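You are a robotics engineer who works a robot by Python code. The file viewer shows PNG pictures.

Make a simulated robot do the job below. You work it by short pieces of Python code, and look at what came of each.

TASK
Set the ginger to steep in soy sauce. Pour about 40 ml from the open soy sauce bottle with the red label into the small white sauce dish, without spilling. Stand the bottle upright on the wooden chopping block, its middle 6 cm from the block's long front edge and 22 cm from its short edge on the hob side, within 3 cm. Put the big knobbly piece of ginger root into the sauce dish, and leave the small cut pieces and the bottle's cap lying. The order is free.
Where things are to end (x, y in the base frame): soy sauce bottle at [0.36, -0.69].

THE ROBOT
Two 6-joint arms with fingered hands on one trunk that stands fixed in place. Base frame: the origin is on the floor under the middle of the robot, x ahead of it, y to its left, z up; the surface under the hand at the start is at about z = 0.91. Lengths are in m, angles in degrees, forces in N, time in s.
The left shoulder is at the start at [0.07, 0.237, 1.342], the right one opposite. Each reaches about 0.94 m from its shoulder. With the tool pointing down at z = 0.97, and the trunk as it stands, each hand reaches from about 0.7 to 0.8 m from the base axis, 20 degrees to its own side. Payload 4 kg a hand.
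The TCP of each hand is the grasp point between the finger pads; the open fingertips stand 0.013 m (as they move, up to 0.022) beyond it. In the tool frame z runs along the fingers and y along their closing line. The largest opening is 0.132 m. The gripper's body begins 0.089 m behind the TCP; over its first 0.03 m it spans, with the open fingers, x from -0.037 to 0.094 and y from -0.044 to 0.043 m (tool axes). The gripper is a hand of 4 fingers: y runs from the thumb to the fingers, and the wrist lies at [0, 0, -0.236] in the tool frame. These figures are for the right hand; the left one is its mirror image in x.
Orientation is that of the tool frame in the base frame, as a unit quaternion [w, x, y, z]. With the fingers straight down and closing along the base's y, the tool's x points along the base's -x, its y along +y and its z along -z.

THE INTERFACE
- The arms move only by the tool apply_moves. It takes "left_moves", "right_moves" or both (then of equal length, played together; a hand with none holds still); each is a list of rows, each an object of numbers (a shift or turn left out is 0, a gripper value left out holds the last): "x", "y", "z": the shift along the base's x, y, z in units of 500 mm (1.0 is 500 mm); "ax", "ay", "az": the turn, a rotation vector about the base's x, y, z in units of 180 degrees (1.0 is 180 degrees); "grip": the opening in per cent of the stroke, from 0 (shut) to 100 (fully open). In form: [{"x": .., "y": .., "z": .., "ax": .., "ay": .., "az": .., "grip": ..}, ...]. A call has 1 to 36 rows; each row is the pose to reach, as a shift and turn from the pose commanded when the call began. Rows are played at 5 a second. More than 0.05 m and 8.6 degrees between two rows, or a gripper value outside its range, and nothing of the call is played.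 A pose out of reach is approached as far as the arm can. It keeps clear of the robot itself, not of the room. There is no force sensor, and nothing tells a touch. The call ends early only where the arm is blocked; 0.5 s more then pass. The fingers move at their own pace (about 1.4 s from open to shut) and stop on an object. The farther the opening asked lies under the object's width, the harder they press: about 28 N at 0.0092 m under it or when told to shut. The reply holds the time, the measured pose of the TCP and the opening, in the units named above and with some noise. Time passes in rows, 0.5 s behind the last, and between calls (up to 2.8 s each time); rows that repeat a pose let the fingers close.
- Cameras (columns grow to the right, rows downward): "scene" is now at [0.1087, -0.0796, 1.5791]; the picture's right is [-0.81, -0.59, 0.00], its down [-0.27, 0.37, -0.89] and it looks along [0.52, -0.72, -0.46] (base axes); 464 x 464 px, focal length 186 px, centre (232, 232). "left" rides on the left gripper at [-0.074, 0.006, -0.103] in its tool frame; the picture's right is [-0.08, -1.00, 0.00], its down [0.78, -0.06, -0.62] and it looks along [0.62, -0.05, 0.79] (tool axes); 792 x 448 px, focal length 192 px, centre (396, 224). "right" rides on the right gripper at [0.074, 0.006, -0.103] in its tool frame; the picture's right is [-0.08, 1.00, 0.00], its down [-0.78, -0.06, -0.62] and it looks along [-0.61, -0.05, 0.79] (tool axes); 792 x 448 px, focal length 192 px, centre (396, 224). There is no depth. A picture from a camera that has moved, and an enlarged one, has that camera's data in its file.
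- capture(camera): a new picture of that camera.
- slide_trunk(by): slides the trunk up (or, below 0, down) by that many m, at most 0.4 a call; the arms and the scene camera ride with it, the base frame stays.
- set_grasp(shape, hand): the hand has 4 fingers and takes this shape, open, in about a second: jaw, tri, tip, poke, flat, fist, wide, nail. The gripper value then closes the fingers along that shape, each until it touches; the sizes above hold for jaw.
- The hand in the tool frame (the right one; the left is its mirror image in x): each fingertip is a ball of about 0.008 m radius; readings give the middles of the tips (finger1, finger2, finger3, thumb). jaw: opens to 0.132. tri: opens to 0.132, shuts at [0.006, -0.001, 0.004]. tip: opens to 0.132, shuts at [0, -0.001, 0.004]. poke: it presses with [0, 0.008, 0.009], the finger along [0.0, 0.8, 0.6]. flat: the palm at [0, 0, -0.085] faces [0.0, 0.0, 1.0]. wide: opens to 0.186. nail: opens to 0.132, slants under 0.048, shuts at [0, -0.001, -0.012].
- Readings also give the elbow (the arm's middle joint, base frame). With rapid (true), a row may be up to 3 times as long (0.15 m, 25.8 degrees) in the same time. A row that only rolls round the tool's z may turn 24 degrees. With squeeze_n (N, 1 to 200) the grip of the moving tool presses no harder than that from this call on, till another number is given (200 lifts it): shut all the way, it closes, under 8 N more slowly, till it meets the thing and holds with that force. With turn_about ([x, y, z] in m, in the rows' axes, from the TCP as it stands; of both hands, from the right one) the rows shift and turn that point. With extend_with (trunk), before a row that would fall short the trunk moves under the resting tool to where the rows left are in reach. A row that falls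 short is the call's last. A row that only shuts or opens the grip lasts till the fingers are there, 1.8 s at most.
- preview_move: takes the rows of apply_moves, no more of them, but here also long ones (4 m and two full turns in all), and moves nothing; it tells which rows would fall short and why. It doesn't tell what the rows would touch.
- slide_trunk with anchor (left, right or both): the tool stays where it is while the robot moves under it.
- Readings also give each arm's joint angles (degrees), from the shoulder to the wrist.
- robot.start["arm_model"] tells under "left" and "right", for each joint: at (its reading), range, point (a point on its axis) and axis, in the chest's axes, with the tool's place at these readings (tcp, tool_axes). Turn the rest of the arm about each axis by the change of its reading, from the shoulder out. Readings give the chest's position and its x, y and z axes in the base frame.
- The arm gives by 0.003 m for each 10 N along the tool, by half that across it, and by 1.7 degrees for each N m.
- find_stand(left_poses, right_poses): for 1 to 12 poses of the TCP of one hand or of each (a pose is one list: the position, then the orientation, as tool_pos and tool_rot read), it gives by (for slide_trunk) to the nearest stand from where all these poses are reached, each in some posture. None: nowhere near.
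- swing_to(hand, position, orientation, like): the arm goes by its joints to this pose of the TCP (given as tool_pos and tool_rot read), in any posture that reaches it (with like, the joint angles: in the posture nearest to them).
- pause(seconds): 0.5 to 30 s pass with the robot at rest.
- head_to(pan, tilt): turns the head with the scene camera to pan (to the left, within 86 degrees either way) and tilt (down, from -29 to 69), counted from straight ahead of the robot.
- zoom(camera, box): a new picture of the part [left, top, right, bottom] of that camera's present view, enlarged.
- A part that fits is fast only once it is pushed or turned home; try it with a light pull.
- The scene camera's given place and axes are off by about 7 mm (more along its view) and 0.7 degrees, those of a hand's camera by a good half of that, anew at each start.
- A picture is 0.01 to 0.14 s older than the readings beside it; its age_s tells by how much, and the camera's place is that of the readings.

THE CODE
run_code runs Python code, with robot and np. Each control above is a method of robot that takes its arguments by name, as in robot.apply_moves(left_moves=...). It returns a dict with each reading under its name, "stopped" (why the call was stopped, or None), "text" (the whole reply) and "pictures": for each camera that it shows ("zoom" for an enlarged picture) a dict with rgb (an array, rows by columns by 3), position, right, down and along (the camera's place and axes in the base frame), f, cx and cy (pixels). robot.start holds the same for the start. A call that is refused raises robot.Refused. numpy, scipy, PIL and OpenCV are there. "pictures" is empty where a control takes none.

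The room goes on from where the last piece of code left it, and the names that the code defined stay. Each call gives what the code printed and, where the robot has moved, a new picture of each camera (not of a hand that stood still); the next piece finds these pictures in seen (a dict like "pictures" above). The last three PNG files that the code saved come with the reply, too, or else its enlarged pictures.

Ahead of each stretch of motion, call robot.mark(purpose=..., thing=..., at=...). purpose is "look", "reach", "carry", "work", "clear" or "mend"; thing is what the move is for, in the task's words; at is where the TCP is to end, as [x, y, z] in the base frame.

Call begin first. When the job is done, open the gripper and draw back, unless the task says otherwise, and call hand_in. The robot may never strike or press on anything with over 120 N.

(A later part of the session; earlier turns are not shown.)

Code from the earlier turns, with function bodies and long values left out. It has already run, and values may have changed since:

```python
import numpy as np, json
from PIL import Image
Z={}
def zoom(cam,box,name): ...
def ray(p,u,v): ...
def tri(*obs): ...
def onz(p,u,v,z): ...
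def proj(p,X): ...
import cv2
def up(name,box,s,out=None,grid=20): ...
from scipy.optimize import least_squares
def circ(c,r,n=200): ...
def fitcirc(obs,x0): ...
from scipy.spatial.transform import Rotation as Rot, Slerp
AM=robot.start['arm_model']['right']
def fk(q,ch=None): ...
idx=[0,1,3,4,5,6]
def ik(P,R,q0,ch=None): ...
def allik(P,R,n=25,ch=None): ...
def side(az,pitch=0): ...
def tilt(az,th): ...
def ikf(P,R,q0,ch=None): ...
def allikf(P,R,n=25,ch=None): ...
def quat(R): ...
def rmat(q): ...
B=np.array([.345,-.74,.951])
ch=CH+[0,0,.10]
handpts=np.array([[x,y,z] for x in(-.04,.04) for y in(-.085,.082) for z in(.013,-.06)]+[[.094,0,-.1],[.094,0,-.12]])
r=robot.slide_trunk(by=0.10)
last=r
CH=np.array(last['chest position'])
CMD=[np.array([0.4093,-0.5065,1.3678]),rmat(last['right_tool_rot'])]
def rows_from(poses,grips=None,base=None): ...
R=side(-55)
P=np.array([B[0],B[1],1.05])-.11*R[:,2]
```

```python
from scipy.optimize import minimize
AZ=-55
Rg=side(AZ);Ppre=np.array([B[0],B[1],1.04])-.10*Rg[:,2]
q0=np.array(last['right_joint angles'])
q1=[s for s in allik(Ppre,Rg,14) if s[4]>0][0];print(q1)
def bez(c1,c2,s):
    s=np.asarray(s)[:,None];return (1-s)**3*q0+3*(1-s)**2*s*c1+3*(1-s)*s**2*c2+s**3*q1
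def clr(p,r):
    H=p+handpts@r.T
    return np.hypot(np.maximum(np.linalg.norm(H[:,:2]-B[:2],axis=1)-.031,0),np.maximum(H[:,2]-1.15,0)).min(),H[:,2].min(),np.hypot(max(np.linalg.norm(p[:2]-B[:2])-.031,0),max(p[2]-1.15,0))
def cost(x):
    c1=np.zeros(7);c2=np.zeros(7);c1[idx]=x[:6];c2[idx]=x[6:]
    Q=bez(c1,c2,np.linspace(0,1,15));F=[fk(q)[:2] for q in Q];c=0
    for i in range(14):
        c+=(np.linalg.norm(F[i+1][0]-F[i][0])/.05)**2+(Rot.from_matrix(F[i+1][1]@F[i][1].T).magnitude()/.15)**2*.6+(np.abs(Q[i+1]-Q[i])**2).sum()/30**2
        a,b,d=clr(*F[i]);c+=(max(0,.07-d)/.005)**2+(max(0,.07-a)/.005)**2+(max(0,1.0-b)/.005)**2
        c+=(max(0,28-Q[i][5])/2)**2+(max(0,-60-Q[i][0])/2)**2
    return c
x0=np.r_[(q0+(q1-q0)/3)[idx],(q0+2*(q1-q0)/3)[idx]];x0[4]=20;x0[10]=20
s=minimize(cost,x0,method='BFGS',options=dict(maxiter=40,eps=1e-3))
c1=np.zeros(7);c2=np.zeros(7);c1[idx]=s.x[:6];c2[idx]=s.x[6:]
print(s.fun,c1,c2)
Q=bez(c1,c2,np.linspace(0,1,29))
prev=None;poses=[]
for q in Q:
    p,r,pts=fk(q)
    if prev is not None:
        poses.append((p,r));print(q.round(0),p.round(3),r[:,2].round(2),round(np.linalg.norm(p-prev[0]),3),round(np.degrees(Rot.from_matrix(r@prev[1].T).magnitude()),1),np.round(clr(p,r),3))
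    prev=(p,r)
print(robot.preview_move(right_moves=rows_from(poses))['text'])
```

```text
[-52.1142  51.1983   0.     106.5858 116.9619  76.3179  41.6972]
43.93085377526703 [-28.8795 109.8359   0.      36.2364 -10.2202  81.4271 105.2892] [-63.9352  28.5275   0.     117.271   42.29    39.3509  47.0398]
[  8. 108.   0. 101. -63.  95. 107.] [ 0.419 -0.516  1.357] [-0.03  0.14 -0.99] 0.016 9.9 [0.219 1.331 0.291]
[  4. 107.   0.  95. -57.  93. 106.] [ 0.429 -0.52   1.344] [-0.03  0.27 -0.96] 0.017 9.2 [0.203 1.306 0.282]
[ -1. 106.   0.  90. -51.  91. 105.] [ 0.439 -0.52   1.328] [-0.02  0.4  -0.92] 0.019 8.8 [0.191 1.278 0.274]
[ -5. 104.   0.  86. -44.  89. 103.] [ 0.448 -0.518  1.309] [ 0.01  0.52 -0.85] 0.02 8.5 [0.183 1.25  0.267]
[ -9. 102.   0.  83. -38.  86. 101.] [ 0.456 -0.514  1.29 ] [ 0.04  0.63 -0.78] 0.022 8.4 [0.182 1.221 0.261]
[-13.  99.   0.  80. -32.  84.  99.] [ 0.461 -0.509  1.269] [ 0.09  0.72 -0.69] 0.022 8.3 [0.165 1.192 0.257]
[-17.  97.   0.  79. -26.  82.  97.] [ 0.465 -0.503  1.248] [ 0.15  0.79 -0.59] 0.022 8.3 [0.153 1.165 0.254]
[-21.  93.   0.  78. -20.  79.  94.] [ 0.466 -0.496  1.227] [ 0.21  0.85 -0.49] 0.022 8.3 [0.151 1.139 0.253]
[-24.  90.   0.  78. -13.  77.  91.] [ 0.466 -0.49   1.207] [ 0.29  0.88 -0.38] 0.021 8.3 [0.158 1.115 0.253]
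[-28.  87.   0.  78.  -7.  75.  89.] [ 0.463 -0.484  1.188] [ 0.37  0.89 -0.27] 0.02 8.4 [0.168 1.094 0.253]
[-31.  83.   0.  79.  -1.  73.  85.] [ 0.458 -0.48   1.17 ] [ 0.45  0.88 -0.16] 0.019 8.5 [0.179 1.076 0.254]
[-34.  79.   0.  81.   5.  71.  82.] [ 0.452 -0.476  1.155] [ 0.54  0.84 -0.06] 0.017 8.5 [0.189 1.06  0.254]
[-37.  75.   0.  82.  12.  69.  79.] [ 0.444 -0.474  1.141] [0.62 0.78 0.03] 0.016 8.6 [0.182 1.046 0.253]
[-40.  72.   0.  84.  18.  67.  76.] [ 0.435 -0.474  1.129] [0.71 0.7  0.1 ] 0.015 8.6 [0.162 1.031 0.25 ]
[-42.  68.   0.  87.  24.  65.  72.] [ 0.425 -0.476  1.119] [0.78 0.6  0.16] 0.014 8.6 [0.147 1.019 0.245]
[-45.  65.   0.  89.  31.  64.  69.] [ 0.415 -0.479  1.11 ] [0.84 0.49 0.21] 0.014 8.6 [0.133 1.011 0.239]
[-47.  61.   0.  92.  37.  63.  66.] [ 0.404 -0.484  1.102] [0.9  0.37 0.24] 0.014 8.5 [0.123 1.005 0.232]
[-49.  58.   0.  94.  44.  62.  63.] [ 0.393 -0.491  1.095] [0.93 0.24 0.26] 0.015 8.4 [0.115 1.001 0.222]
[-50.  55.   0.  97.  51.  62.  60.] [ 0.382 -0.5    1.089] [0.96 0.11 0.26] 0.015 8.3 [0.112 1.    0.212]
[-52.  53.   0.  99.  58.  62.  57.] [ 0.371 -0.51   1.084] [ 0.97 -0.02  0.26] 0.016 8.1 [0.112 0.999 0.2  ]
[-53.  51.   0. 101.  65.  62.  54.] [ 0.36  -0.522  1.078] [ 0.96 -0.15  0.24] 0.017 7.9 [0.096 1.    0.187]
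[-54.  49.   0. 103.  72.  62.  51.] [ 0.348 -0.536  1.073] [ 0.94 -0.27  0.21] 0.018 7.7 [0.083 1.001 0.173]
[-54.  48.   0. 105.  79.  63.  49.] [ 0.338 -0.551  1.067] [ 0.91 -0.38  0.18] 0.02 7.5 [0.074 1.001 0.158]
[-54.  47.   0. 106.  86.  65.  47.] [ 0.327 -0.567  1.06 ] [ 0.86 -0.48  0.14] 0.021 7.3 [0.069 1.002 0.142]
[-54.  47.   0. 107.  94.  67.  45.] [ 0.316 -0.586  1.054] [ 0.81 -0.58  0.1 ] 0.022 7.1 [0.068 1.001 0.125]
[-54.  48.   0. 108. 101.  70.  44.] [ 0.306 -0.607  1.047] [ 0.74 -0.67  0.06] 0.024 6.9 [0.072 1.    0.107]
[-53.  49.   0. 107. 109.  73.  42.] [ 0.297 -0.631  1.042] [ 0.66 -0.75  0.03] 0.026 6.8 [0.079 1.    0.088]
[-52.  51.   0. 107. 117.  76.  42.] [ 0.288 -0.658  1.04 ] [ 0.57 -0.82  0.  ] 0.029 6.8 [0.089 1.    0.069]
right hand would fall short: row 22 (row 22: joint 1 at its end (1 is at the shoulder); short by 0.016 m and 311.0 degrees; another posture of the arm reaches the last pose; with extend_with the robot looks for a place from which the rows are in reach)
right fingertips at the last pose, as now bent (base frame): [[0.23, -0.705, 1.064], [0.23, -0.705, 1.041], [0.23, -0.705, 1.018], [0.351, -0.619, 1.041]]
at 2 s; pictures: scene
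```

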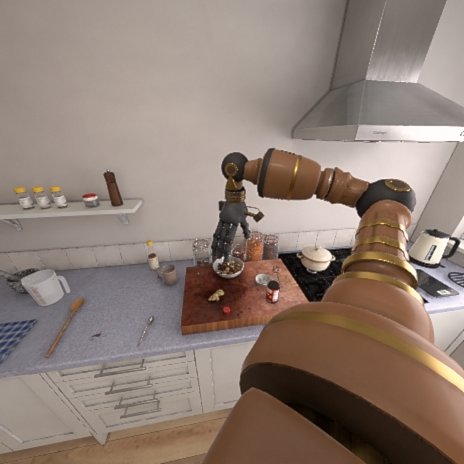

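```python
for k in (14,18,20,22,24):
    qk=Q[k];pa=fk(q0)[0];pb=fk(qk)[0];dev=0;cl=9;mz=9
    for t in np.linspace(0,1,21):
        p,r,_=fk(q0+(qk-q0)*t);u=(pb-pa)/np.linalg.norm(pb-pa)
        dev=max(dev,np.linalg.norm(np.cross(p-pa,u)));a,b,d=clr(p,r);cl=min(cl,a);mz=min(mz,b)
    print(k,qk.round(0),pb,'dev',round(dev,3),'clr',round(cl,3),'minz',round(mz,3))
```

```text
14 [-40.  72.   0.  84.  18.  67.  76.] [ 0.4351 -0.474   1.1289] dev 0.114 clr 0.162 minz 1.031
18 [-49.  58.   0.  94.  44.  62.  63.] [ 0.3933 -0.4913  1.0953] dev 0.177 clr 0.115 minz 1.001
20 [-52.  53.   0.  99.  58.  62.  57.] [ 0.3708 -0.5103  1.0837] dev 0.201 clr 0.112 minz 0.999
22 [-54.  49.   0. 103.  72.  62.  51.] [ 0.3485 -0.5357  1.0726] dev 0.218 clr 0.083 minz 1.001
24 [-54.  47.   0. 106.  86.  65.  47.] [ 0.3269 -0.5675  1.0603] dev 0.224 clr 0.069 minz 1.002
at 2 s; pictures: none, as the robot has not moved
```

```python
k=15
pk,rk,_=fk(Q[k]);pk=pk+[0,0,.012]
r=robot.swing_to(hand='right',position=[float(v) for v in pk],orientation=quat(rk),like=[float(v) for v in Q[k]])
print(r['text']);last=r
CMD=[pk.copy(),rk.copy()]
Q2=bez(c1,c2,np.linspace(k/28,1,15))[1:]
poses=[(fk(q)[0]+[0,0,.012],fk(q)[1]) for q in Q2]
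print(robot.preview_move(right_moves=rows_from(poses))['text'])
```

```text
Traceback (most recent call last):
  File "code14", line 4, in <module>
    r=robot.swing_to(hand='right',position=[float(v) for v in pk],orientation=quat(rk),like=[float(v) for v in Q[k]])
Refused: it found no way there; nothing moved
at 2 s; pictures: scene
```

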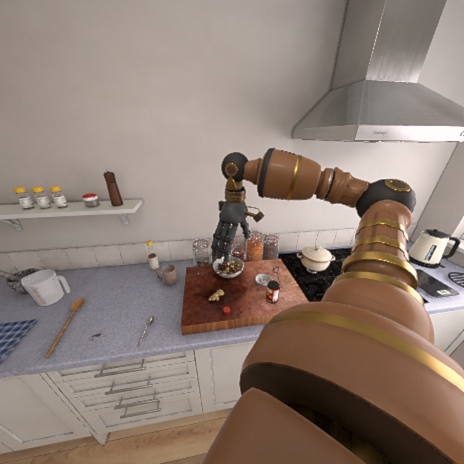

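```python
def rows_from(poses,grips=None,base=None):
    P0,R0=CMD if base is None else base
    rows=[];wp=np.zeros(3)
    for i,(P,R) in enumerate(poses):
        d=(np.asarray(P)-P0)/.5;w=Rot.from_matrix(R@R0.T).as_rotvec()
        n=np.linalg.norm(w)
        if n>1e-6:
            w2=w*(n-2*np.pi)/n
            if np.linalg.norm(w2-wp)<np.linalg.norm(w-wp): w=w2
        wp=w;w=w/np.pi
        row=dict(x=float(d[0]),y=float(d[1]),z=float(d[2]),ax=float(w[0]),ay=float(w[1]),az=float(w[2]))
        if grips is not None and grips[i] is not None: row['grip']=float(grips[i])
        rows.append(row)
    return rows
Q=bez(c1,c2,np.linspace(0,1,35))
poses=[fk(q)[:2] for q in Q[1:]]
rows=rows_from(poses)
print(np.array([[r['ax'],r['ay'],r['az']] for r in rows])[::3]*180)
pv=robot.preview_move(right_moves=rows);print(pv)
```

```text
[[   6.5807    1.6402   -4.8516]
 [  25.7132    4.4597  -15.7867]
 [  44.7084    4.8361  -23.9974]
 [  63.3976    3.2034  -32.2284]
 [  81.2026   -0.495   -42.3356]
 [  97.3113   -6.2345  -55.1024]
 [ 111.0737  -13.6622  -70.2876]
 [ 122.3258  -22.2306  -86.9473]
 [ 131.3222  -31.593  -103.9337]
 [ 138.2691  -42.1115 -120.2571]
 [ 142.8837  -55.4977 -134.8117]
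 [ 144.7438  -75.5329 -144.7438]]
{'stopped': None, 'text': 'every row is in reach\nright fingertips at the last pose, as now bent (base frame): [[0.23, -0.705, 1.064], [0.23, -0.705, 1.041], [0.23, -0.705, 1.018], [0.351, -0.619, 1.041]]', 'every row is in reach': '', 'right fingertips at the last pose, as now bent (base frame)': [[0.23, -0.705, 1.064], [0.23, -0.705, 1.041], [0.23, -0.705, 1.018], [0.351, -0.619, 1.041]], 'pictures': {}}
at 2 s; pictures: scene
```

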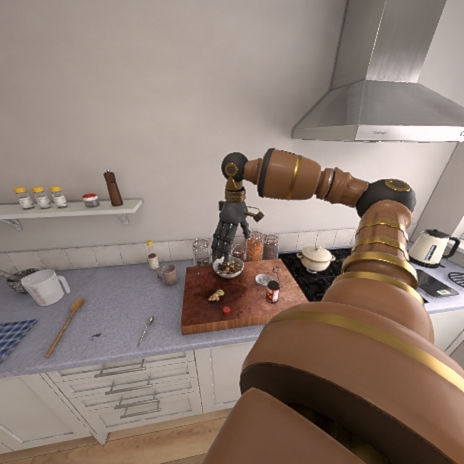

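```python
S=np.linspace(0,1,36);Q=bez(c1,c2,S)
poses=[(fk(q)[0]+[0,0,.012*np.clip((s-.35)/.25,0,1)],fk(q)[1]) for q,s in zip(Q[1:],S[1:])]
poses[-1]=(Ppre+[0,0,.012],Rg)
rows=rows_from(poses)
pv=robot.preview_move(right_moves=rows);print(pv['text'])
def show(r):
    print('t',r['time'],'stopped',r['stopped'],'pos',r['right_tool_pos'],'rot',r['right_tool_rot'],'w',r['right_grip_width'],'q',r['right_joint angles'],'chest',r['chest position'])
    print('  err',(np.array(r['right_tool_pos'])-CMD[0]).round(4),np.degrees(Rot.from_matrix(rmat(r['right_tool_rot'])@CMD[1].T).as_rotvec()).round(2))
def go(poses,grips=None,**kw):
    global CMD,last
    r=robot.apply_moves(right_moves=rows_from(poses,grips),**kw)
    CMD=[np.array(poses[-1][0],float),np.array(poses[-1][1])];last=r;show(r);return r
if pv['text'].startswith('every'):
    r=go(poses);print(r['text'])
```

```text
every row is in reach
right fingertips at the last pose, as now bent (base frame): [[0.23, -0.705, 1.076], [0.23, -0.705, 1.053], [0.23, -0.705, 1.03], [0.351, -0.619, 1.053]]
t 9.3 stopped None pos [0.2871, -0.6581, 1.0514] rot [0.326, 0.628, -0.327, 0.627] w 0.1321 q [-54.6, 55.1, 0.0, 108.7, 119.9, 79.2, 42.7] chest [0.0002, -0.0011, 1.4423]
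  err [-0.0005 -0.     -0.0006] [0.11 0.03 0.02]
time: 9.3
left_tool_pos: [0.4355, 0.3704, 1.3311]
left_tool_rot: [0.0, 0.0, 1.0, 0.0]
left_grip_width: 0.1318
left_shape: jaw
left_fingertips: [[-0.023, 0.074, 0.0047], [0.0001, 0.0742, 0.0043], [0.0227, 0.0746, 0.0052], [0.0, -0.0759, 0.0037]]
left_joint angles: [-7.8, 142.4, 0.0, 119.3, -44.4, 59.9, -69.8]
left_elbow: [0.1402, 0.4553, 1.7205]
right_tool_pos: [0.2871, -0.6581, 1.0514]
right_tool_rot: [0.326, 0.628, -0.327, 0.627]
right_grip_width: 0.1321
right_shape: jaw
right_fingertips: [[0.0229, 0.0738, 0.0048], [0.0005, 0.0735, 0.0052], [-0.024, 0.0743, 0.0045], [-0.0005, -0.0754, 0.0043]]
right_joint angles: [-54.6, 55.1, 0.0, 108.7, 119.9, 79.2, 42.7]
right_elbow: [-0.0785, -0.5313, 1.2989]
right joints allow a turn about the tool's z of: [130.0, -210.0]
trunk travel left (down, up): [-0.925, 0.015]
chest position: [0.0002, -0.0011, 1.4423]
chest axes: [[1.0, 0.0, -0.0005], [0.0, 1.0, 0.0003], [0.0005, -0.0003, 1.0]]
head pan, tilt: [-53.8, 27.5]
at 9 s; pictures: scene, right
```

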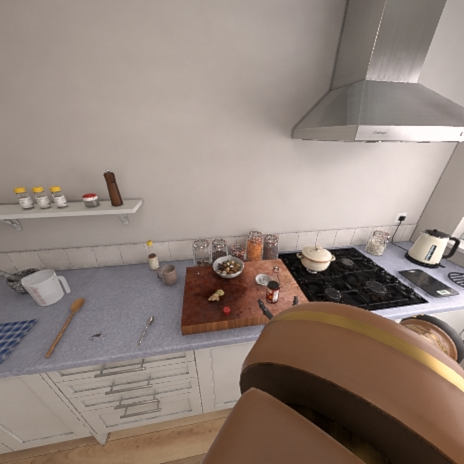

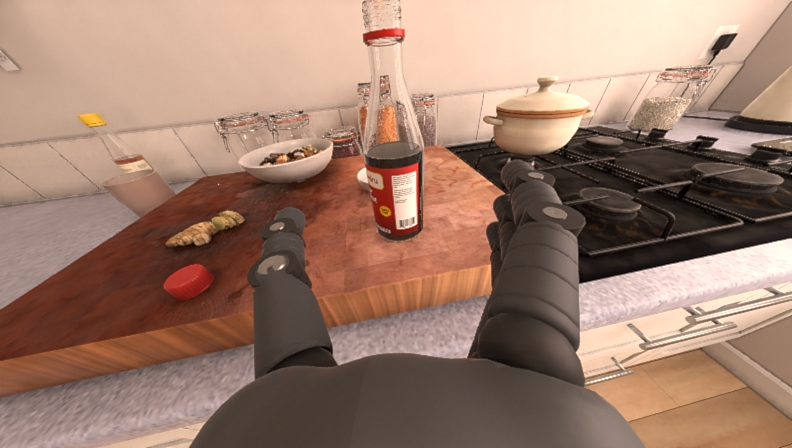

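```python
zoom('right',[340,0,440,120],'r7')
zoom('right',[340,125,450,250],'r8')
zoom('right',[150,195,270,310],'r9')
```

```text
r7 (448, 792, 3) {'position': array([ 0.2232, -0.5775,  1.1275]), 'right': array([-0.8162, -0.5724, -0.0779]), 'down': array([-0.3057,  0.5424, -0.7826]), 'along': array([ 0.4903, -0.6149, -0.6178]), 'f': 716.6, 'cx': 418.4, 'cy': 836.3, 'age_s': 0.022}
r8 (448, 792, 3) {'position': array([ 0.2232, -0.5775,  1.1275]), 'right': array([-0.8162, -0.5724, -0.0779]), 'down': array([-0.3057,  0.5424, -0.7826]), 'along': array([ 0.4903, -0.6149, -0.6178]), 'f': 687.9, 'cx': 399.6, 'cy': 354.8, 'age_s': 0.022}
r9 (448, 792, 3) {'position': array([ 0.2232, -0.5775,  1.1275]), 'right': array([-0.8162, -0.5724, -0.0779]), 'down': array([-0.3057,  0.5424, -0.7826]), 'along': array([ 0.4903, -0.6149, -0.6178]), 'f': 747.7, 'cx': 1120.6, 'cy': 113.0, 'age_s': 0.022}
at 9 s; pictures: r7.png, r8.png, r9.png
```

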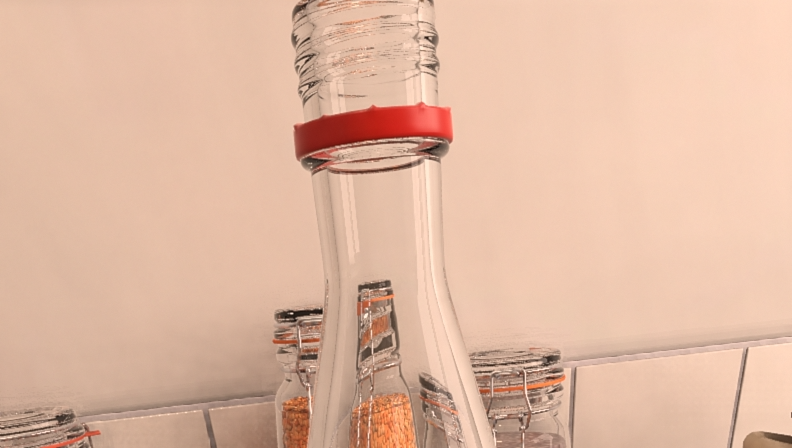

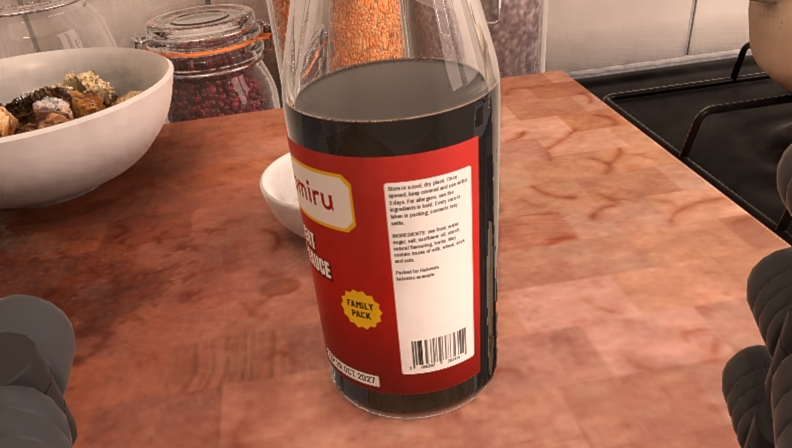

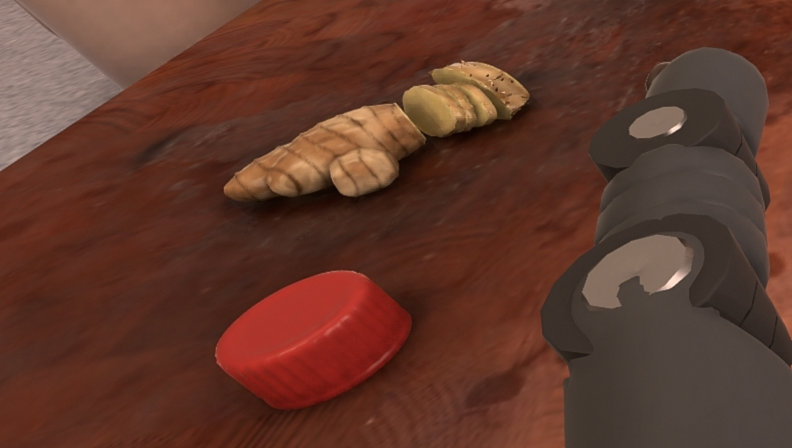

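```python
PTS={'crumb':[('s3',133,344),('r2',595,95),('r5',530,264),('s5',164,299)],
'cap':[('s2',306,357),('r1',428,125),('r6',450,116)],
'gtip':[('s2',86,254),('r1',462,364),('r6',481,360),('r9',223,190)],
'FL':[('s0',23,361),('r4',628,297)],'BL':[('s0',42,199),('r4',490,412)],
'BR':[('r4',147,246),('r8',563,70),('r5',51,389),('s1',277,91)],
'badge':[('s3',213,379),('s5',238,345),('r3',657,197),('r5',533,127),('r8',362,309)],
'wTL':[('s3',245,314),('s5',268,290),('r8',384,182),('r3',556,162),('r5',477,101)],
'wBL':[('s3',232,419),('s5',256,384),('r8',404,375),('r3',668,157),('r5',538,98)]}
CIR={'dish':{'r2':[(236,175),(260,110),(320,87),(400,103),(470,152),(525,220),(549,290),(530,350),(470,375),(400,358),(330,318),(270,255)],
 's3':[(63,218),(75,194),(100,181),(130,177),(165,182),(195,197)],'s5':[(97,170),(110,143),(135,130),(165,128),(200,136),(225,151)],
 'r5':[(346,305),(358,270),(390,258),(440,275),(480,310),(503,365),(490,402),(455,415),(410,400),(365,355)],'r8':[(260,182),(270,164),(287,153)]},
'liq':{'r8':[(295,105),(310,85),(350,66),(410,58),(460,63),(485,77),(470,100),(430,115),(370,121),(320,118)]},
'lab':{'r8':[(290,138),(320,152),(365,158),(420,153),(475,136)],'r3':[(460,106),(520,140),(565,195),(592,260),(590,315)],'s3':[(177,264),(195,287),(230,301),(265,303),(295,293)]},
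'ring':{'r7':[(300,124),(330,115),(374,108),(410,105),(440,107)]},
'mouth':{'r3':[(37,238),(48,214),(130,345),(75,302)],'s3':[(239,74),(250,63),(268,60),(288,66)],'s5':[(262,66),(272,55),(290,52),(308,58)],'r5':[(212,152),(222,130),(225,188),(250,208)]}}
def adj(p,c):
    q=dict(p);M=np.stack([p['right'],p['down'],p['along']],1)
    q['position']=p['position']+M@c[:3];M=M@Rot.from_rotvec(c[3:]).as_matrix()
    q['right'],q['down'],q['along']=M.T;return q
pn=list(PTS)
x0=np.r_[np.zeros(12),np.concatenate([tri(*PTS[k])[0] for k in pn]),.951,.345,-.74,.438,-.826,.975,.044,1.052,.028,1.045,.031,1.135,.016,1.15,.014]
def unpack(x):
    o=12+3*len(pn);return x[:6],x[6:12],x[12:o].reshape(-1,3),x[o:]
def res(x):
    cs,cr,X,g=unpack(x);C={n:adj(p,cs if n[0]=='s' else cr) for n,p in Z.items()};o=[]
    o+=list(cs[:3]/.006)+list(cs[3:]/np.radians(.6))+list(cr[:3]/.003)+list(cr[3:]/np.radians(.35))
    for k,Xk in zip(pn,X):
        for n,u,v in PTS[k]: o+=list((proj(C[n],Xk)-[u,v])/(1.0+C[n]['f']*.001))
        if k in('FL','BL','BR'): o.append((Xk[2]-g[0])/.001)
        if k=='crumb': o.append((Xk[2]-g[0]-.001)/.001)
        if k in('badge','wTL','wBL'): o.append((np.linalg.norm(Xk[:2]-g[1:3])-g[10])/.0005)
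    D={'dish':(g[3:5],g[5],g[6]),'liq':(g[1:3],g[7],g[8]),'lab':(g[1:3],g[9],g[10]),'mouth':(g[1:3],g[13],g[14]),'ring':(g[1:3],g[11],g[12])}
    for k,(c,z,rr) in D.items():
        for n,pts in CIR[k].items():
            E=proj(C[n],circ([c[0],c[1],z],rr,120));A=E[:-1];dd=E[1:]-A
            for uv in pts:
                t=np.clip(((uv-A)*dd).sum(1)/(dd*dd).sum(1),0,1);w=uv-A-t[:,None]*dd;i=np.argmin((w*w).sum(1))
                o.append((dd[i,0]*w[i,1]-dd[i,1]*w[i,0])/np.linalg.norm(dd[i])/(1.0+C[n]['f']*.001))
    o.append((g[12]-.016)/.001)
    return np.array(o)
s=least_squares(res,x0,loss='soft_l1',x_scale=.01)
CS,CR,X,g=unpack(s.x)
print(CS[:3],np.degrees(CS[3:]),CR[:3],np.degrees(CR[3:]));print(dict(zip(pn,X)));print(g);print(np.sqrt((s.fun**2).mean()),np.abs(s.fun).max())
def cam(n): return adj(Z[n],CS if n[0]=='s' else CR)
# outline of the bottle: radius against height
def prof(n,pts):
    out=[]
    for u,v in pts:
        o,d=ray(cam(n),u,v);t=((g[1:3]-o[:2])@d[:2])/(d[:2]@d[:2]);q=o+t*d
        out.append((round(q[2]-g[0],4),round(np.linalg.norm(q[:2]-g[1:3]),4)))
    return out
print(prof('r7',[(293,40),(303,100),(312,180),(320,250),(322,300),(318,380),(309,440)]))
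print(prof('r7',[(438,40),(437,90),(442,180),(444,250),(452,300),(474,380),(492,440)]))
print(prof('r8',[(288,10),(283,60),(284,100),(291,160),(311,280),(332,380)]))
print(prof('r8',[(484,10),(497,60),(500,100),(499,160),(497,280),(496,360)]))
```

```text
[ 0.0011 -0.0044  0.0103] [ 0.0685  0.1642 -0.2024] [-0.0017 -0.0014 -0.0015] [-0.0413 -0.1364  0.0198]
{'crumb': array([ 0.4   , -0.7496,  0.9695]), 'cap': array([ 0.4734, -0.545 ,  0.9891]), 'gtip': array([ 0.5809, -0.5439,  0.9802]), 'FL': array([ 0.585 , -0.3786,  0.9684]), 'BL': array([ 0.8659, -0.6576,  0.9684]), 'BR': array([ 0.4432, -1.0783,  0.9684]), 'badge': array([ 0.3369, -0.7009,  1.0163]), 'wTL': array([ 0.3267, -0.7039,  1.0566]), 'wBL': array([ 0.3263, -0.7044,  0.993 ])}
[ 0.9684  0.3412 -0.73    0.4287 -0.8079  1.0007  0.0413  1.0708  0.0263  1.0632  0.0298  1.1558  0.0166  1.1672  0.0125]
0.8939911293232388 5.878449980231387
[(np.float64(0.1956), np.float64(0.0129)), (np.float64(0.1879), np.float64(0.0124)), (np.float64(0.1768), np.float64(0.0127)), (np.float64(0.166), np.float64(0.0129)), (np.float64(0.1578), np.float64(0.0138)), (np.float64(0.1436), np.float64(0.017)), (np.float64(0.132), np.float64(0.0211))]
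[(np.float64(0.1937), np.float64(0.0134)), (np.float64(0.1873), np.float64(0.0129)), (np.float64(0.1748), np.float64(0.013)), (np.float64(0.164), np.float64(0.0128)), (np.float64(0.1556), np.float64(0.0141)), (np.float64(0.1406), np.float64(0.0183)), (np.float64(0.1283), np.float64(0.0222))]
[(np.float64(0.1244), np.float64(0.0241)), (np.float64(0.113), np.float64(0.0275)), (np.float64(0.103), np.float64(0.0291)), (np.float64(0.0864), np.float64(0.0302)), (np.float64(0.0465), np.float64(0.0308)), (np.float64(0.0043), np.float64(0.0301))]
[(np.float64(0.1202), np.float64(0.0255)), (np.float64(0.1081), np.float64(0.0288)), (np.float64(0.0977), np.float64(0.0297)), (np.float64(0.0807), np.float64(0.0296)), (np.float64(0.0401), np.float64(0.0294)), (np.float64(0.0068), np.float64(0.0293))]
at 9 s; pictures: none, as the robot has not moved
```

```python
ZB=g[0];BOT=g[1:3].copy();DISH=g[3:5].copy();ZR=g[5];RR=g[6]
for k,Xk in zip(pn,X): print(k,[(n,(proj(cam(n),Xk)-[u,v]).round(1).tolist()) for n,u,v in PTS[k]])
FR=onz(cam('s0'),429,314,ZB);FL=X[pn.index('FL')];e=(FL-FR)[:2];print('FR',FR,np.linalg.norm(e));e/=np.linalg.norm(e);nn=np.array([e[1],-e[0]])
print('target',FR[:2]+.22*e+.06*nn)
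def ortho(p,c,z,half=.045,n=300):
    xs=np.linspace(-half,half,n);Xg,Yg=np.meshgrid(xs,-xs)
    uv=proj(p,np.stack([c[0]+Xg,c[1]+Yg,z+0*Xg],-1)).astype(np.float32)-.5
    return cv2.remap(p['rgb'],uv[...,0],uv[...,1],cv2.INTER_CUBIC),np.hypot(Xg,Yg),Xg,Yg
def hp(im):
    a=im.astype(np.float32).mean(2);return cv2.GaussianBlur(a,(0,0),2)-cv2.GaussianBlur(a,(0,0),12)
for z in np.arange(.966,.986,.002):
    o=[]
    for a,b in(('r2','s5'),('r5','s5'),('r2','r5')):
        A,rr,Xg,Yg=ortho(cam(a),DISH,z);Bm=ortho(cam(b),DISH,z)[0];m=(rr<.02)&(Xg*.4-Yg*.9>-.003)
        o.append(np.corrcoef(hp(A)[m],hp(Bm)[m])[0,1].round(2))
    print(round(z,3),o)
ims=[]
for n in('r2','r5','s5'):
    A=ortho(cam(n),DISH,.975,half=.065,n=450)[0].astype(float)
    ims.append(np.clip((A-90)*1.9,0,255).astype(np.uint8))
Image.fromarray(np.hstack(ims)).save('o.png')
```

```text
crumb [('s3', [-1.2, -0.2]), ('r2', [0.4, -1.9]), ('r5', [-1.3, 2.1]), ('s5', [-0.7, 0.8])]
cap [('s2', [-0.0, 0.2]), ('r1', [1.8, 0.9]), ('r6', [-2.8, -1.0])]
gtip [('s2', [0.5, -0.7]), ('r1', [3.5, -0.2]), ('r6', [-0.5, -0.1]), ('r9', [0.3, -0.3])]
FL [('s0', [0.6, 0.2]), ('r4', [0.3, 0.5])]
BL [('s0', [0.6, -0.0]), ('r4', [0.4, 0.4])]
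BR [('r4', [0.5, -0.6]), ('r8', [-0.0, -0.2]), ('r5', [-0.7, 0.2]), ('s1', [-1.4, 0.7])]
badge [('s3', [-0.6, -2.5]), ('s5', [0.0, 0.5]), ('r3', [1.7, -2.5]), ('r5', [-1.1, -0.1]), ('r8', [-1.2, 0.0])]
wTL [('s3', [0.1, 0.5]), ('s5', [0.4, 0.9]), ('r8', [-2.4, 0.8]), ('r3', [-1.1, -1.3]), ('r5', [-1.7, 2.0])]
wBL [('s3', [-0.9, 0.2]), ('s5', [-0.1, 0.6]), ('r8', [-0.6, -0.4]), ('r3', [1.6, -4.1]), ('r5', [-2.0, 0.5])]
FR [ 0.1629 -0.796   0.9684] 0.5936513521381647
target [ 0.3615 -0.684 ]
0.966 [np.float64(0.16), np.float64(-0.18), np.float64(-0.15)]
0.968 [np.float64(0.38), np.float64(-0.21), np.float64(-0.08)]
0.97 [np.float64(0.61), np.float64(-0.24), np.float64(0.01)]
0.972 [np.float64(0.88), np.float64(-0.1), np.float64(0.14)]
0.974 [np.float64(0.98), np.float64(0.26), np.float64(0.35)]
0.976 [np.float64(0.96), np.float64(0.65), np.float64(0.51)]
0.978 [np.float64(0.86), np.float64(0.93), np.float64(0.68)]
0.98 [np.float64(0.74), np.float64(0.98), np.float64(0.8)]
0.982 [np.float64(0.62), np.float64(0.85), np.float64(0.89)]
0.984 [np.float64(0.52), np.float64(0.65), np.float64(0.95)]
0.986 [np.float64(0.37), np.float64(0.4), np.float64(0.98)]
at 9 s; pictures: o.png
```

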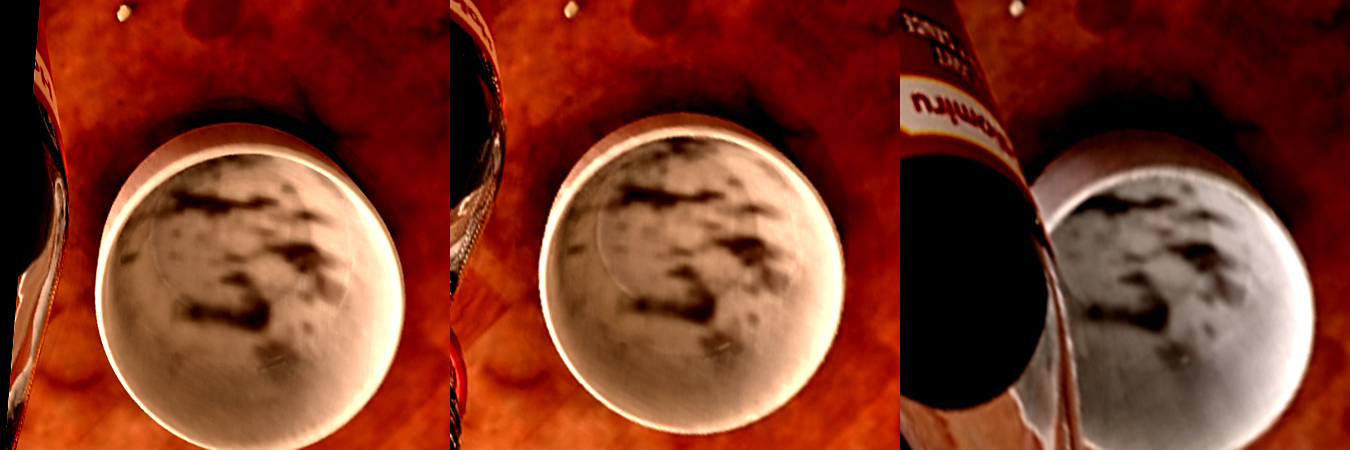

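```python
def sm(t): return t*t*(3-2*t)
def line(P1,R1,n,ease=True,start=None):
    P0,R0=CMD if start is None else start
    w=Rot.from_matrix(R1@R0.T).as_rotvec();out=[]
    for i in range(1,n+1):
        t=i/n;t=sm(t) if ease else t
        out.append((P0+(np.asarray(P1)-P0)*t,Rot.from_rotvec(w*t).as_matrix()@R0))
    return out
Pg=np.array([BOT[0],BOT[1],ZB+.065])+.004*Rg[:,2]
robot.mark(purpose="reach",thing="soy sauce bottle",at=[float(v) for v in Pg])
ps=line(Pg,Rg,6);ps+=[ps[-1],ps[-1]]
r=go(ps,[92,84,76,70,66,62,50,0]);print(r['right_fingertips'])
zoom('right',[280,0,520,260],'r10')
```

```text
t 13.1 stopped None pos [0.3448, -0.7326, 1.0332] rot [0.326, 0.628, -0.327, 0.626] w 0.0514 q [-41.5, 54.6, 0.0, 93.2, 121.2, 66.2, 44.1] chest [0.0003, -0.0008, 1.4423]
  err [ 0.0013  0.0006 -0.0002] [ 0.15  0.11 -0.02]
[[0.0227, 0.0336, 0.0055], [0.0, 0.0341, 0.0057], [-0.0227, 0.0336, 0.0044], [0.0, -0.0343, 0.0032]]
r10 (448, 792, 3) {'position': array([ 0.2804, -0.6515,  1.1082]), 'right': array([-0.8177, -0.5701, -0.0794]), 'down': array([-0.3027,  0.5433, -0.7831]), 'along': array([ 0.4895, -0.6163, -0.6168]), 'f': 330.7, 'cx': 389.1, 'cy': 386.0, 'age_s': 0.037}
at 13 s; pictures: scene, right, r10.png
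```

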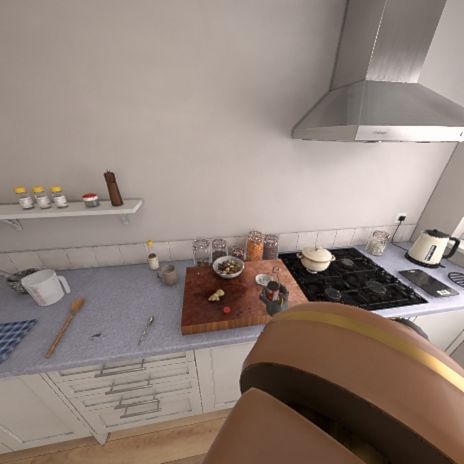

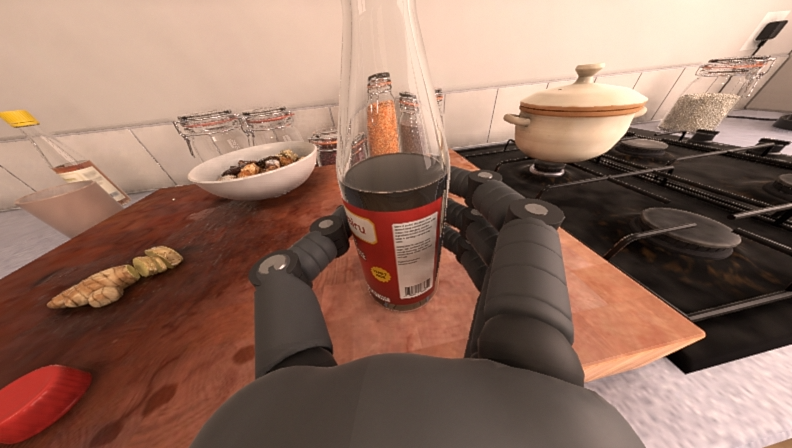

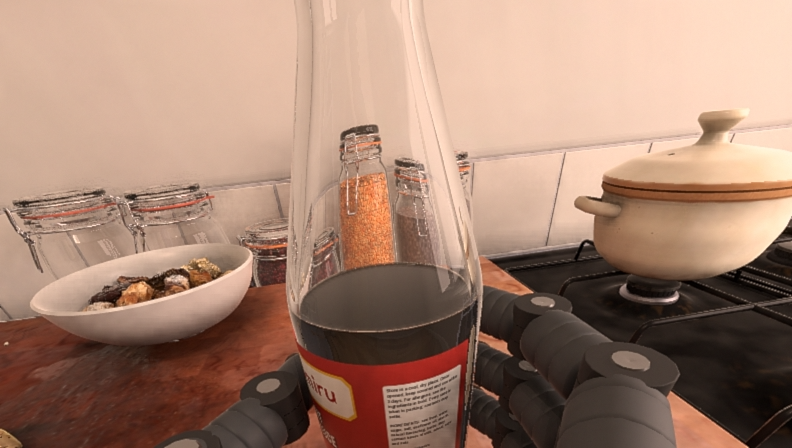

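```python
zoom('right',[325,135,465,315],'r11')
zoom('scene',[245,260,305,320],'s6')
Z['rfull1']=seen['right']
Pt=np.array(last['right_tool_pos']);Rt=rmat(last['right_tool_rot'])
def intool(X): return Rt.T@(np.asarray(X)-Pt)
for nm,u,v,xx in(('thumb knuckle',275,263,.012),('thumb dip',324,224,.01),('knuckle outer',250,275,0.005),('f pip',535,210,.034),('f dip',483,175,.033)):
    o,d=ray(cam('rfull1'),u,v);o=intool(o);d=Rt.T@d;print(nm,o+d*(xx-o[0])/d[0])
im=Z['r11']['rgb'].copy()
for z,rr in((g[7],g[8]),(g[9],g[10]),(ZB+.003,.0298)):
    cv2.polylines(im,[np.round(proj(cam('r11'),circ([*BOT,z],rr))).astype(np.int32)],True,(0,255,0),1)
Image.fromarray(im).save('o.png')
```

```text
r11 (448, 792, 3) {'position': array([ 0.2804, -0.6515,  1.1082]), 'right': array([-0.8177, -0.5701, -0.0794]), 'down': array([-0.3027,  0.5433, -0.7831]), 'along': array([ 0.4895, -0.6163, -0.6168]), 'f': 477.7, 'cx': 398.5, 'cy': 221.5, 'age_s': 0.037}
s6 (464, 464, 3) {'position': array([ 0.1092, -0.0797,  1.6796]), 'right': array([-0.8069, -0.5907,  0.0004]), 'down': array([-0.2728,  0.3721, -0.8872]), 'along': array([ 0.5239, -0.716 , -0.4613]), 'f': 1441.5, 'cx': -100.5, 'cy': -216.5, 'age_s': 0.022}
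thumb knuckle [ 0.012  -0.0572 -0.0446]
thumb dip [ 0.01   -0.0437 -0.0139]
knuckle outer [ 0.005  -0.0731 -0.0452]
f pip [ 0.034   0.0517 -0.0461]
f dip [ 0.033   0.0453 -0.0122]
at 13 s; pictures: r11.png, s6.png, o.png
```

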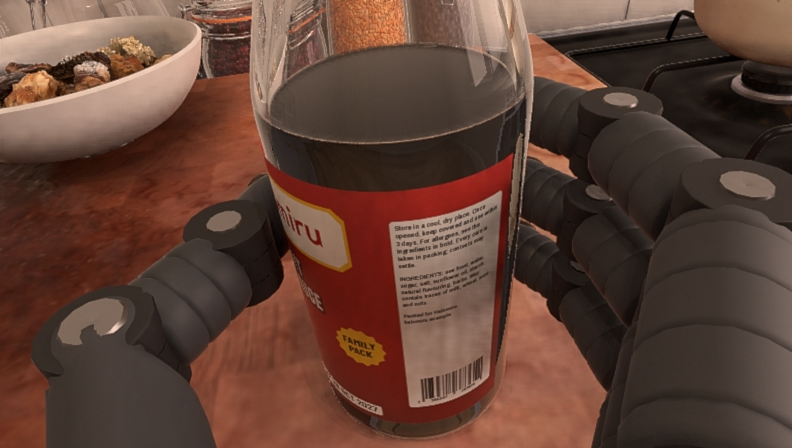

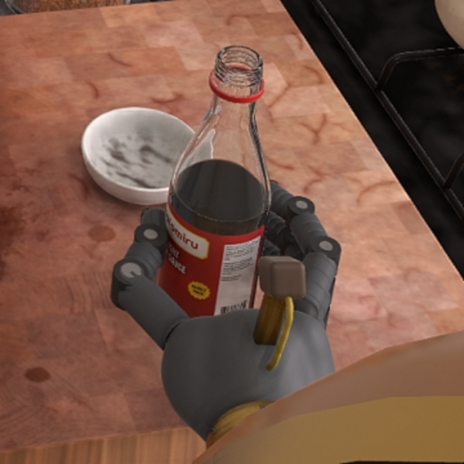

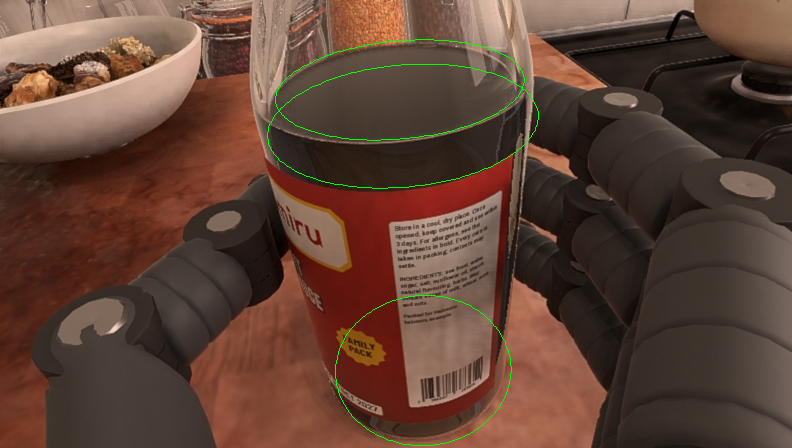

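```python
def fitc(p,pts,x0,fixr=None,fixz=None):
    def f(x):
        z=x[2] if fixz is None else fixz;rr=x[3] if fixr is None else fixr
        return [np.linalg.norm(onz(p,u,v,z)[:2]-x[:2])-rr for u,v in pts]
    s=least_squares(f,x0);return s.x,np.abs(s.fun).max()
print(fitc(cam('r11'),[(400,44),(330,61),(290,86),(272,112),(300,132),(370,142),(450,131),(505,108),(525,85),(480,52)],[*BOT,g[7],.0265],fixz=g[7]))
print(prof('r11',[(251,70),(265,160),(290,250),(320,360)]),prof('r11',[(533,70),(529,150),(517,250),(505,360)]))
HP=np.array([.005,.010,.095,.103,.108,.113,.12,.128,.14,.156,.165,.199]);RP=np.array([.025,.0273,.0273,.0266,.026,.025,.023,.020,.016,.0118,.0105,.0100])
hh=np.linspace(.005,.199,400);rr_=np.interp(hh,HP,RP);dh=hh[1]-hh[0]
def volt(th,head=0):
    t=np.radians(th);d=((.199-hh)*np.cos(t)-.010*np.sin(t)+head)/np.sin(t);a=np.clip(d/rr_,-1,1)
    return (rr_**2*(np.pi/2+np.arcsin(a)+a*np.sqrt(1-a*a))).sum()*dh*1e6
V0=(np.pi*rr_**2*(hh<.1024)).sum()*dh*1e6;print('V0',V0,'cap',(np.pi*rr_**2).sum()*dh*1e6)
print([(th,round(V0-volt(th),1),round(V0-volt(th,.003),1)) for th in np.arange(76,87)])
# bottle in the tool frame
AX=Rg.T@(np.array([*BOT,ZB])-Pg);print('base in tool',AX)
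MOUTH=AX+[.199,0,0]
def pourpose(th,az,phi,lip):
    a=np.radians(phi);u=np.array([np.cos(a),np.sin(a),0]);k=np.array([-u[1],u[0],0])
    T=Rot.from_rotvec(k*np.radians(th)).as_matrix();R=T@side(az)
    return np.asarray(lip)-T@(u*.012)-R@MOUTH,R
sph=[((0,-.057,-.045),.016),((0,-.044,-.014),.012),((0,-.034,.004),.009),((-.023,.052,-.046),.013),((-.023,.034,.005),.009),((0,0,-.11),.046),((0,0,-.236),.05),((.084,0,-.105),.02)]
def lows(P,R):
    b=P+R@AX;return min((P+R@np.array(c))[2]-r for c,r in sph)-ZB,b[2]-.03*np.sqrt(1-R[2,0]**2)-ZB
def radial(P,R):
    w=P-.236*R[:,2]-(CH+[.0697,-.2367,0]);q,e=ik(P,R,[-35,58,0,75,125,55,-20]);return q.round(0),round(e,4)
for az,phi in((-55,10),(-60,5),(-65,0),(-60,15)):
    a=np.radians(phi);lip=np.r_[DISH-.014*np.array([np.cos(a),np.sin(a)]),1.04]
    for th in(75,84):
        P,R=pourpose(th,az,phi,lip);print(az,phi,th,P,np.round(lows(P,R),3),radial(P,R))
```

```text
(array([ 0.3398, -0.7279,  1.0342,  0.025 ]), np.float64(0.0015496334672010711))
[(np.float64(0.1104), np.float64(0.0292)), (np.float64(0.0914), np.float64(0.0314)), (np.float64(0.0657), np.float64(0.0318)), (np.float64(0.0215), np.float64(0.0325))] [(np.float64(0.105), np.float64(0.0279)), (np.float64(0.0871), np.float64(0.0286)), (np.float64(0.0574), np.float64(0.0281)), (np.float64(0.01), np.float64(0.0277))]
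V0 227.35402472735012 cap 310.7597329030362
[(np.int64(76), np.float64(-45.5), np.float64(-58.2)), (np.int64(77), np.float64(-38.1), np.float64(-52.4)), (np.int64(78), np.float64(-29.1), np.float64(-45.3)), (np.int64(79), np.float64(-18.3), np.float64(-36.7)), (np.int64(80), np.float64(-5.6), np.float64(-26.0)), (np.int64(81), np.float64(8.5), np.float64(-13.3)), (np.int64(82), np.float64(23.5), np.float64(0.8)), (np.int64(83), np.float64(39.1), np.float64(15.7)), (np.int64(84), np.float64(55.2), np.float64(31.4)), (np.int64(85), np.float64(71.4), np.float64(47.4)), (np.int64(86), np.float64(87.8), np.float64(63.8))]
base in tool [-0.065  0.    -0.004]
-55 10 75 [ 0.2855 -0.8369  1.0153] [-0.001  0.003] (array([-53.,  76.,   0.,  88., 164.,  61., -22.]), np.float64(0.0867))
-55 10 84 [ 0.2832 -0.8373  1.0362] [0.019 0.033] (array([-49.,  74.,   0.,  89., 164.,  67., -35.]), np.float64(0.1668))
-60 5 75 [ 0.2835 -0.8243  1.0153] [-0.001  0.003] (array([-46.,  70.,   0.,  90., 164.,  67., -30.]), np.float64(0.1097))
-60 5 84 [ 0.2812 -0.8245  1.0362] [0.019 0.033] (array([-42.,  68.,   0.,  90., 164.,  73., -43.]), np.float64(0.1811))
-65 0 75 [ 0.2826 -0.8116  1.0153] [-0.001  0.003] (array([-39.,  64.,   0.,  90., 164.,  73., -37.]), np.float64(0.1219))
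-65 0 84 [ 0.2804 -0.8116  1.0362] [0.019 0.033] (array([-35.,  63.,   0.,  91., 164.,  79., -50.]), np.float64(0.1848))
-60 15 75 [ 0.2884 -0.8495  1.0159] [-0.01   0.003] (array([-48.,  71.,   0.,  85., 156.,  62., -26.]), np.float64(0.0))
-60 15 84 [ 0.2864 -0.8501  1.0369] [0.009 0.033] (array([-56.,  80.,   0.,  88., 164.,  67., -29.]), np.float64(0.0103))
at 13 s; pictures: none, as the robot has not moved
```

```python
for az in(-30,-38,-45,-55,-65):
  for dphi in(70,78,85,90):
    phi=az+dphi
    a=np.radians(phi);lip=np.r_[DISH-.014*np.array([np.cos(a),np.sin(a)]),1.05]
    P,R=pourpose(78,az,phi,lip);dz=.008-min(lows(P,R));lip[2]+=dz
    P2,R2=pourpose(87,az,phi,lip-[0,0,.012])
    print(az,phi,'lipz',round(lip[2],3),P.round(3),radial(P+[0,0,dz],R),radial(P2,R2))
```

```text
-30 40 lipz 1.047 [ 0.318 -0.906  1.033] (array([-61.,  81.,   0.,  68., 123.,  38.,  10.]), np.float64(0.0)) (array([-66.,  85.,   0.,  70., 132.,  42.,  -1.]), np.float64(0.0247))
-30 48 lipz 1.055 [ 0.333 -0.92   1.033] (array([-41.,  68.,   0.,  56.,  87.,  33.,  22.]), np.float64(0.0)) (array([-45.,  71.,   0.,  59.,  98.,  35.,   7.]), np.float64(0.0))
-30 55 lipz 1.061 [ 0.347 -0.931  1.034] (array([-22.,  60.,   0.,  38.,  50.,  38.,  44.]), np.float64(0.0)) (array([-26.,  62.,   0.,  42.,  58.,  37.,  30.]), np.float64(0.0))
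-30 60 lipz 1.064 [ 0.358 -0.938  1.034] (array([ 3., 56.,  0., 10., 17., 53., 60.]), np.float64(0.0165)) (array([ 3., 56.,  0., 10., 17., 54., 51.]), np.float64(0.0008))
-38 32 lipz 1.047 [ 0.306 -0.889  1.033] (array([-66.,  85.,   0.,  76., 142.,  47.,   0.]), np.float64(0.0285)) (array([-66.,  86.,   0.,  77., 148.,  49., -12.]), np.float64(0.0587))
-38 40 lipz 1.055 [ 0.318 -0.906  1.033] (array([-51.,  73.,   0.,  67., 118.,  41.,   2.]), np.float64(0.0)) (array([-56.,  77.,   0.,  70., 126.,  44.,  -8.]), np.float64(0.0))
-38 47 lipz 1.061 [ 0.331 -0.919  1.034] (array([-36.,  64.,   0.,  54.,  88.,  38.,  16.]), np.float64(0.0)) (array([-40.,  66.,   0.,  57.,  95.,  40.,   5.]), np.float64(0.0))
-38 52 lipz 1.064 [ 0.341 -0.927  1.034] (array([-24.,  59.,   0.,  42.,  63.,  41.,  32.]), np.float64(0.0)) (array([-27.,  61.,   0.,  44.,  68.,  41.,  21.]), np.float64(0.0))
-45 25 lipz 1.047 [ 0.297 -0.874  1.033] (array([-66.,  86.,   0.,  81., 154.,  54.,  -7.]), np.float64(0.042)) (array([-66.,  88.,   0.,  82., 160.,  57., -18.]), np.float64(0.0666))
-45 33 lipz 1.055 [ 0.307 -0.892  1.033] (array([-56.,  76.,   0.,  75., 135.,  49.,  -7.]), np.float64(0.0)) (array([-62.,  82.,   0.,  77., 142.,  54., -13.]), np.float64(0.0))
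-45 40 lipz 1.061 [ 0.318 -0.906  1.034] (array([-43.,  66.,   0.,  64., 111.,  44.,  -0.]), np.float64(0.0)) (array([-46.,  69.,   0.,  67., 116.,  46., -10.]), np.float64(0.0))
-45 45 lipz 1.064 [ 0.327 -0.915  1.034] (array([-33.,  61.,   0.,  55.,  91.,  43.,  11.]), np.float64(0.0)) (array([-36.,  63.,   0.,  57.,  95.,  44.,   1.]), np.float64(0.0))
-55 15 lipz 1.047 [ 0.287 -0.85   1.033] (array([-59.,  82.,   0.,  88., 164.,  63., -19.]), np.float64(0.0477)) (array([-54.,  78.,   0.,  88., 164.,  65., -33.]), np.float64(0.0882))
-55 23 lipz 1.055 [ 0.295 -0.869  1.033] (array([-57.,  78.,   0.,  83., 151.,  60., -17.]), np.float64(0.0)) (array([-64.,  85.,   0.,  85., 158.,  64., -20.]), np.float64(0.0))
-55 30 lipz 1.061 [ 0.303 -0.885  1.034] (array([-47.,  68.,   0.,  75., 132.,  55., -15.]), np.float64(0.0)) (array([-51.,  72.,   0.,  77., 136.,  57., -23.]), np.float64(0.0))
-55 35 lipz 1.064 [ 0.31  -0.896  1.034] (array([-40.,  63.,   0.,  67., 117.,  51.,  -9.]), np.float64(0.0)) (array([-43.,  66.,   0.,  69., 120.,  53., -18.]), np.float64(0.0))
-65 5 lipz 1.047 [ 0.282 -0.825  1.033] (array([-44.,  69.,   0.,  90., 164.,  73., -36.]), np.float64(0.082)) (array([-40.,  67.,   0.,  90., 164.,  76., -49.]), np.float64(0.1152))
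-65 13 lipz 1.055 [ 0.286 -0.845  1.033] (array([-50.,  74.,   0.,  88., 159.,  69., -28.]), np.float64(0.0)) (array([-52.,  77.,   0.,  90., 164.,  72., -35.]), np.float64(0.0028))
-65 20 lipz 1.061 [ 0.291 -0.862  1.034] (array([-45.,  67.,   0.,  82., 144.,  65., -27.]), np.float64(0.0)) (array([-48.,  71.,   0.,  84., 147.,  67., -34.]), np.float64(0.0))
-65 25 lipz 1.064 [ 0.297 -0.874  1.034] (array([-41.,  63.,   0.,  76., 132.,  62., -23.]), np.float64(0.0)) (array([-44.,  66.,   0.,  78., 134.,  63., -31.]), np.float64(0.0))
at 13 s; pictures: none, as the robot has not moved
```

```python
PHI=26;a=np.radians(PHI);U=np.array([np.cos(a),np.sin(a),0]);K=np.array([-U[1],U[0],0])
LIPXY=DISH-.014*U[:2]
def Rth(th): return Rot.from_rotvec(K*np.radians(th)).as_matrix()@Rg
def pp(th,z,lipxy=None):
    P,R=pourpose(th,AZ,PHI,np.r_[LIPXY if lipxy is None else lipxy,1.05]);P[2]=z;return P,R
for th in(70,78,82,86): 
    P,R=pp(th,1.041);print(th,P,np.round(lows(P,R),3),radial(P,R),'lip z',(P+R@MOUTH)[2]-.012)
PA=np.array([.310,-.850,1.064]);n=11;ps=[]
for i in range(1,n+1):
    t=i/n;h=sm(np.clip((t-.15)/.85,0,1));P=Pg+(PA-Pg)*h;P[2]=Pg[2]+(PA[2]-Pg[2])*sm(min(1,t/.45))
    ps.append((P,Rth(24*sm(np.clip((t-.3)/.7,0,1)))))
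print([np.round(lows(*p),3).tolist() for p in ps])
pv=robot.preview_move(right_moves=rows_from(ps+[pp(50,1.055),pp(72,1.043),pp(86,1.041)]));print(pv['text'])
if pv['text'].startswith('every'):
    robot.mark(purpose="carry",thing="soy sauce bottle",at=[float(v) for v in pp(80,1.041)[0]])
    r=go(ps);print(r['right_fingertips'])
    uv=proj(adj(robot.capture(camera='right')['pictures']['right'],CR),[*DISH,ZB+.018]);print(uv)
    u,v=[int(x) for x in uv]
    zoom('right',[max(u-90,0),max(v-60,0),u+90,v+60],'r12')
    zoom('right',[290,60,500,330],'r13')
```

```text
70 [ 0.3012 -0.8745  1.041 ] [0.01  0.023] (array([-52.,  73.,   0.,  79., 141.,  57.,  -9.]), np.float64(0.0)) lip z 1.075418700455379
78 [ 0.2979 -0.8761  1.041 ] [0.008 0.03 ] (array([-53.,  74.,   0.,  80., 143.,  58., -17.]), np.float64(0.0)) lip z 1.0574722305561843
82 [ 0.2972 -0.8765  1.041 ] [0.008 0.034] (array([-52.,  74.,   0.,  80., 144.,  58., -22.]), np.float64(0.0)) lip z 1.0482688437509686
86 [ 0.297  -0.8766  1.041 ] [0.007 0.039] (array([-52.,  73.,   0.,  80., 145.,  58., -26.]), np.float64(0.0)) lip z 1.0389715810758957
[[0.018, 0.003], [0.026, 0.011], [0.035, 0.02], [0.043, 0.027], [0.048, 0.029], [0.05, 0.028], [0.053, 0.026], [0.054, 0.025], [0.055, 0.024], [0.056, 0.024], [0.057, 0.024]]
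every row is in reach
right fingertips at the last pose, as now bent (base frame): [[0.32, -0.877, 1.076], [0.299, -0.887, 1.075], [0.279, -0.897, 1.073], [0.298, -0.874, 1.008]]
t 16.3 stopped None pos [0.3102, -0.8487, 1.0652] rot [0.438, 0.701, -0.201, 0.526] w 0.051 q [-60.8, 78.6, 0.0, 84.0, 138.0, 66.2, 45.2] chest [0.0001, -0.0016, 1.4423]
  err [0.0002 0.0013 0.0012] [-0.04  0.03 -0.01]
[[0.0227, 0.0327, 0.0044], [0.0001, 0.0328, 0.0049], [-0.0228, 0.0332, 0.0052], [0.0, -0.0343, 0.0032]]
[245.8977 221.994 ]
r12 (448, 792, 3) {'position': array([ 0.2738, -0.7552,  1.1424]), 'right': array([-0.7676, -0.5493,  0.3302]), 'down': array([-0.5892,  0.402 , -0.7008]), 'along': array([ 0.2523, -0.7326, -0.6323]), 'f': 716.6, 'cx': 959.7, 'cy': 235.2, 'age_s': 0.038}
r13 (448, 792, 3) {'position': array([ 0.2738, -0.7552,  1.1424]), 'right': array([-0.7676, -0.5493,  0.3302]), 'down': array([-0.5892,  0.402 , -0.7008]), 'along': array([ 0.2523, -0.7326, -0.6323]), 'f': 318.5, 'cx': 397.7, 'cy': 272.1, 'age_s': 0.038}
at 16 s; pictures: scene, right, r12.png, r13.png
```

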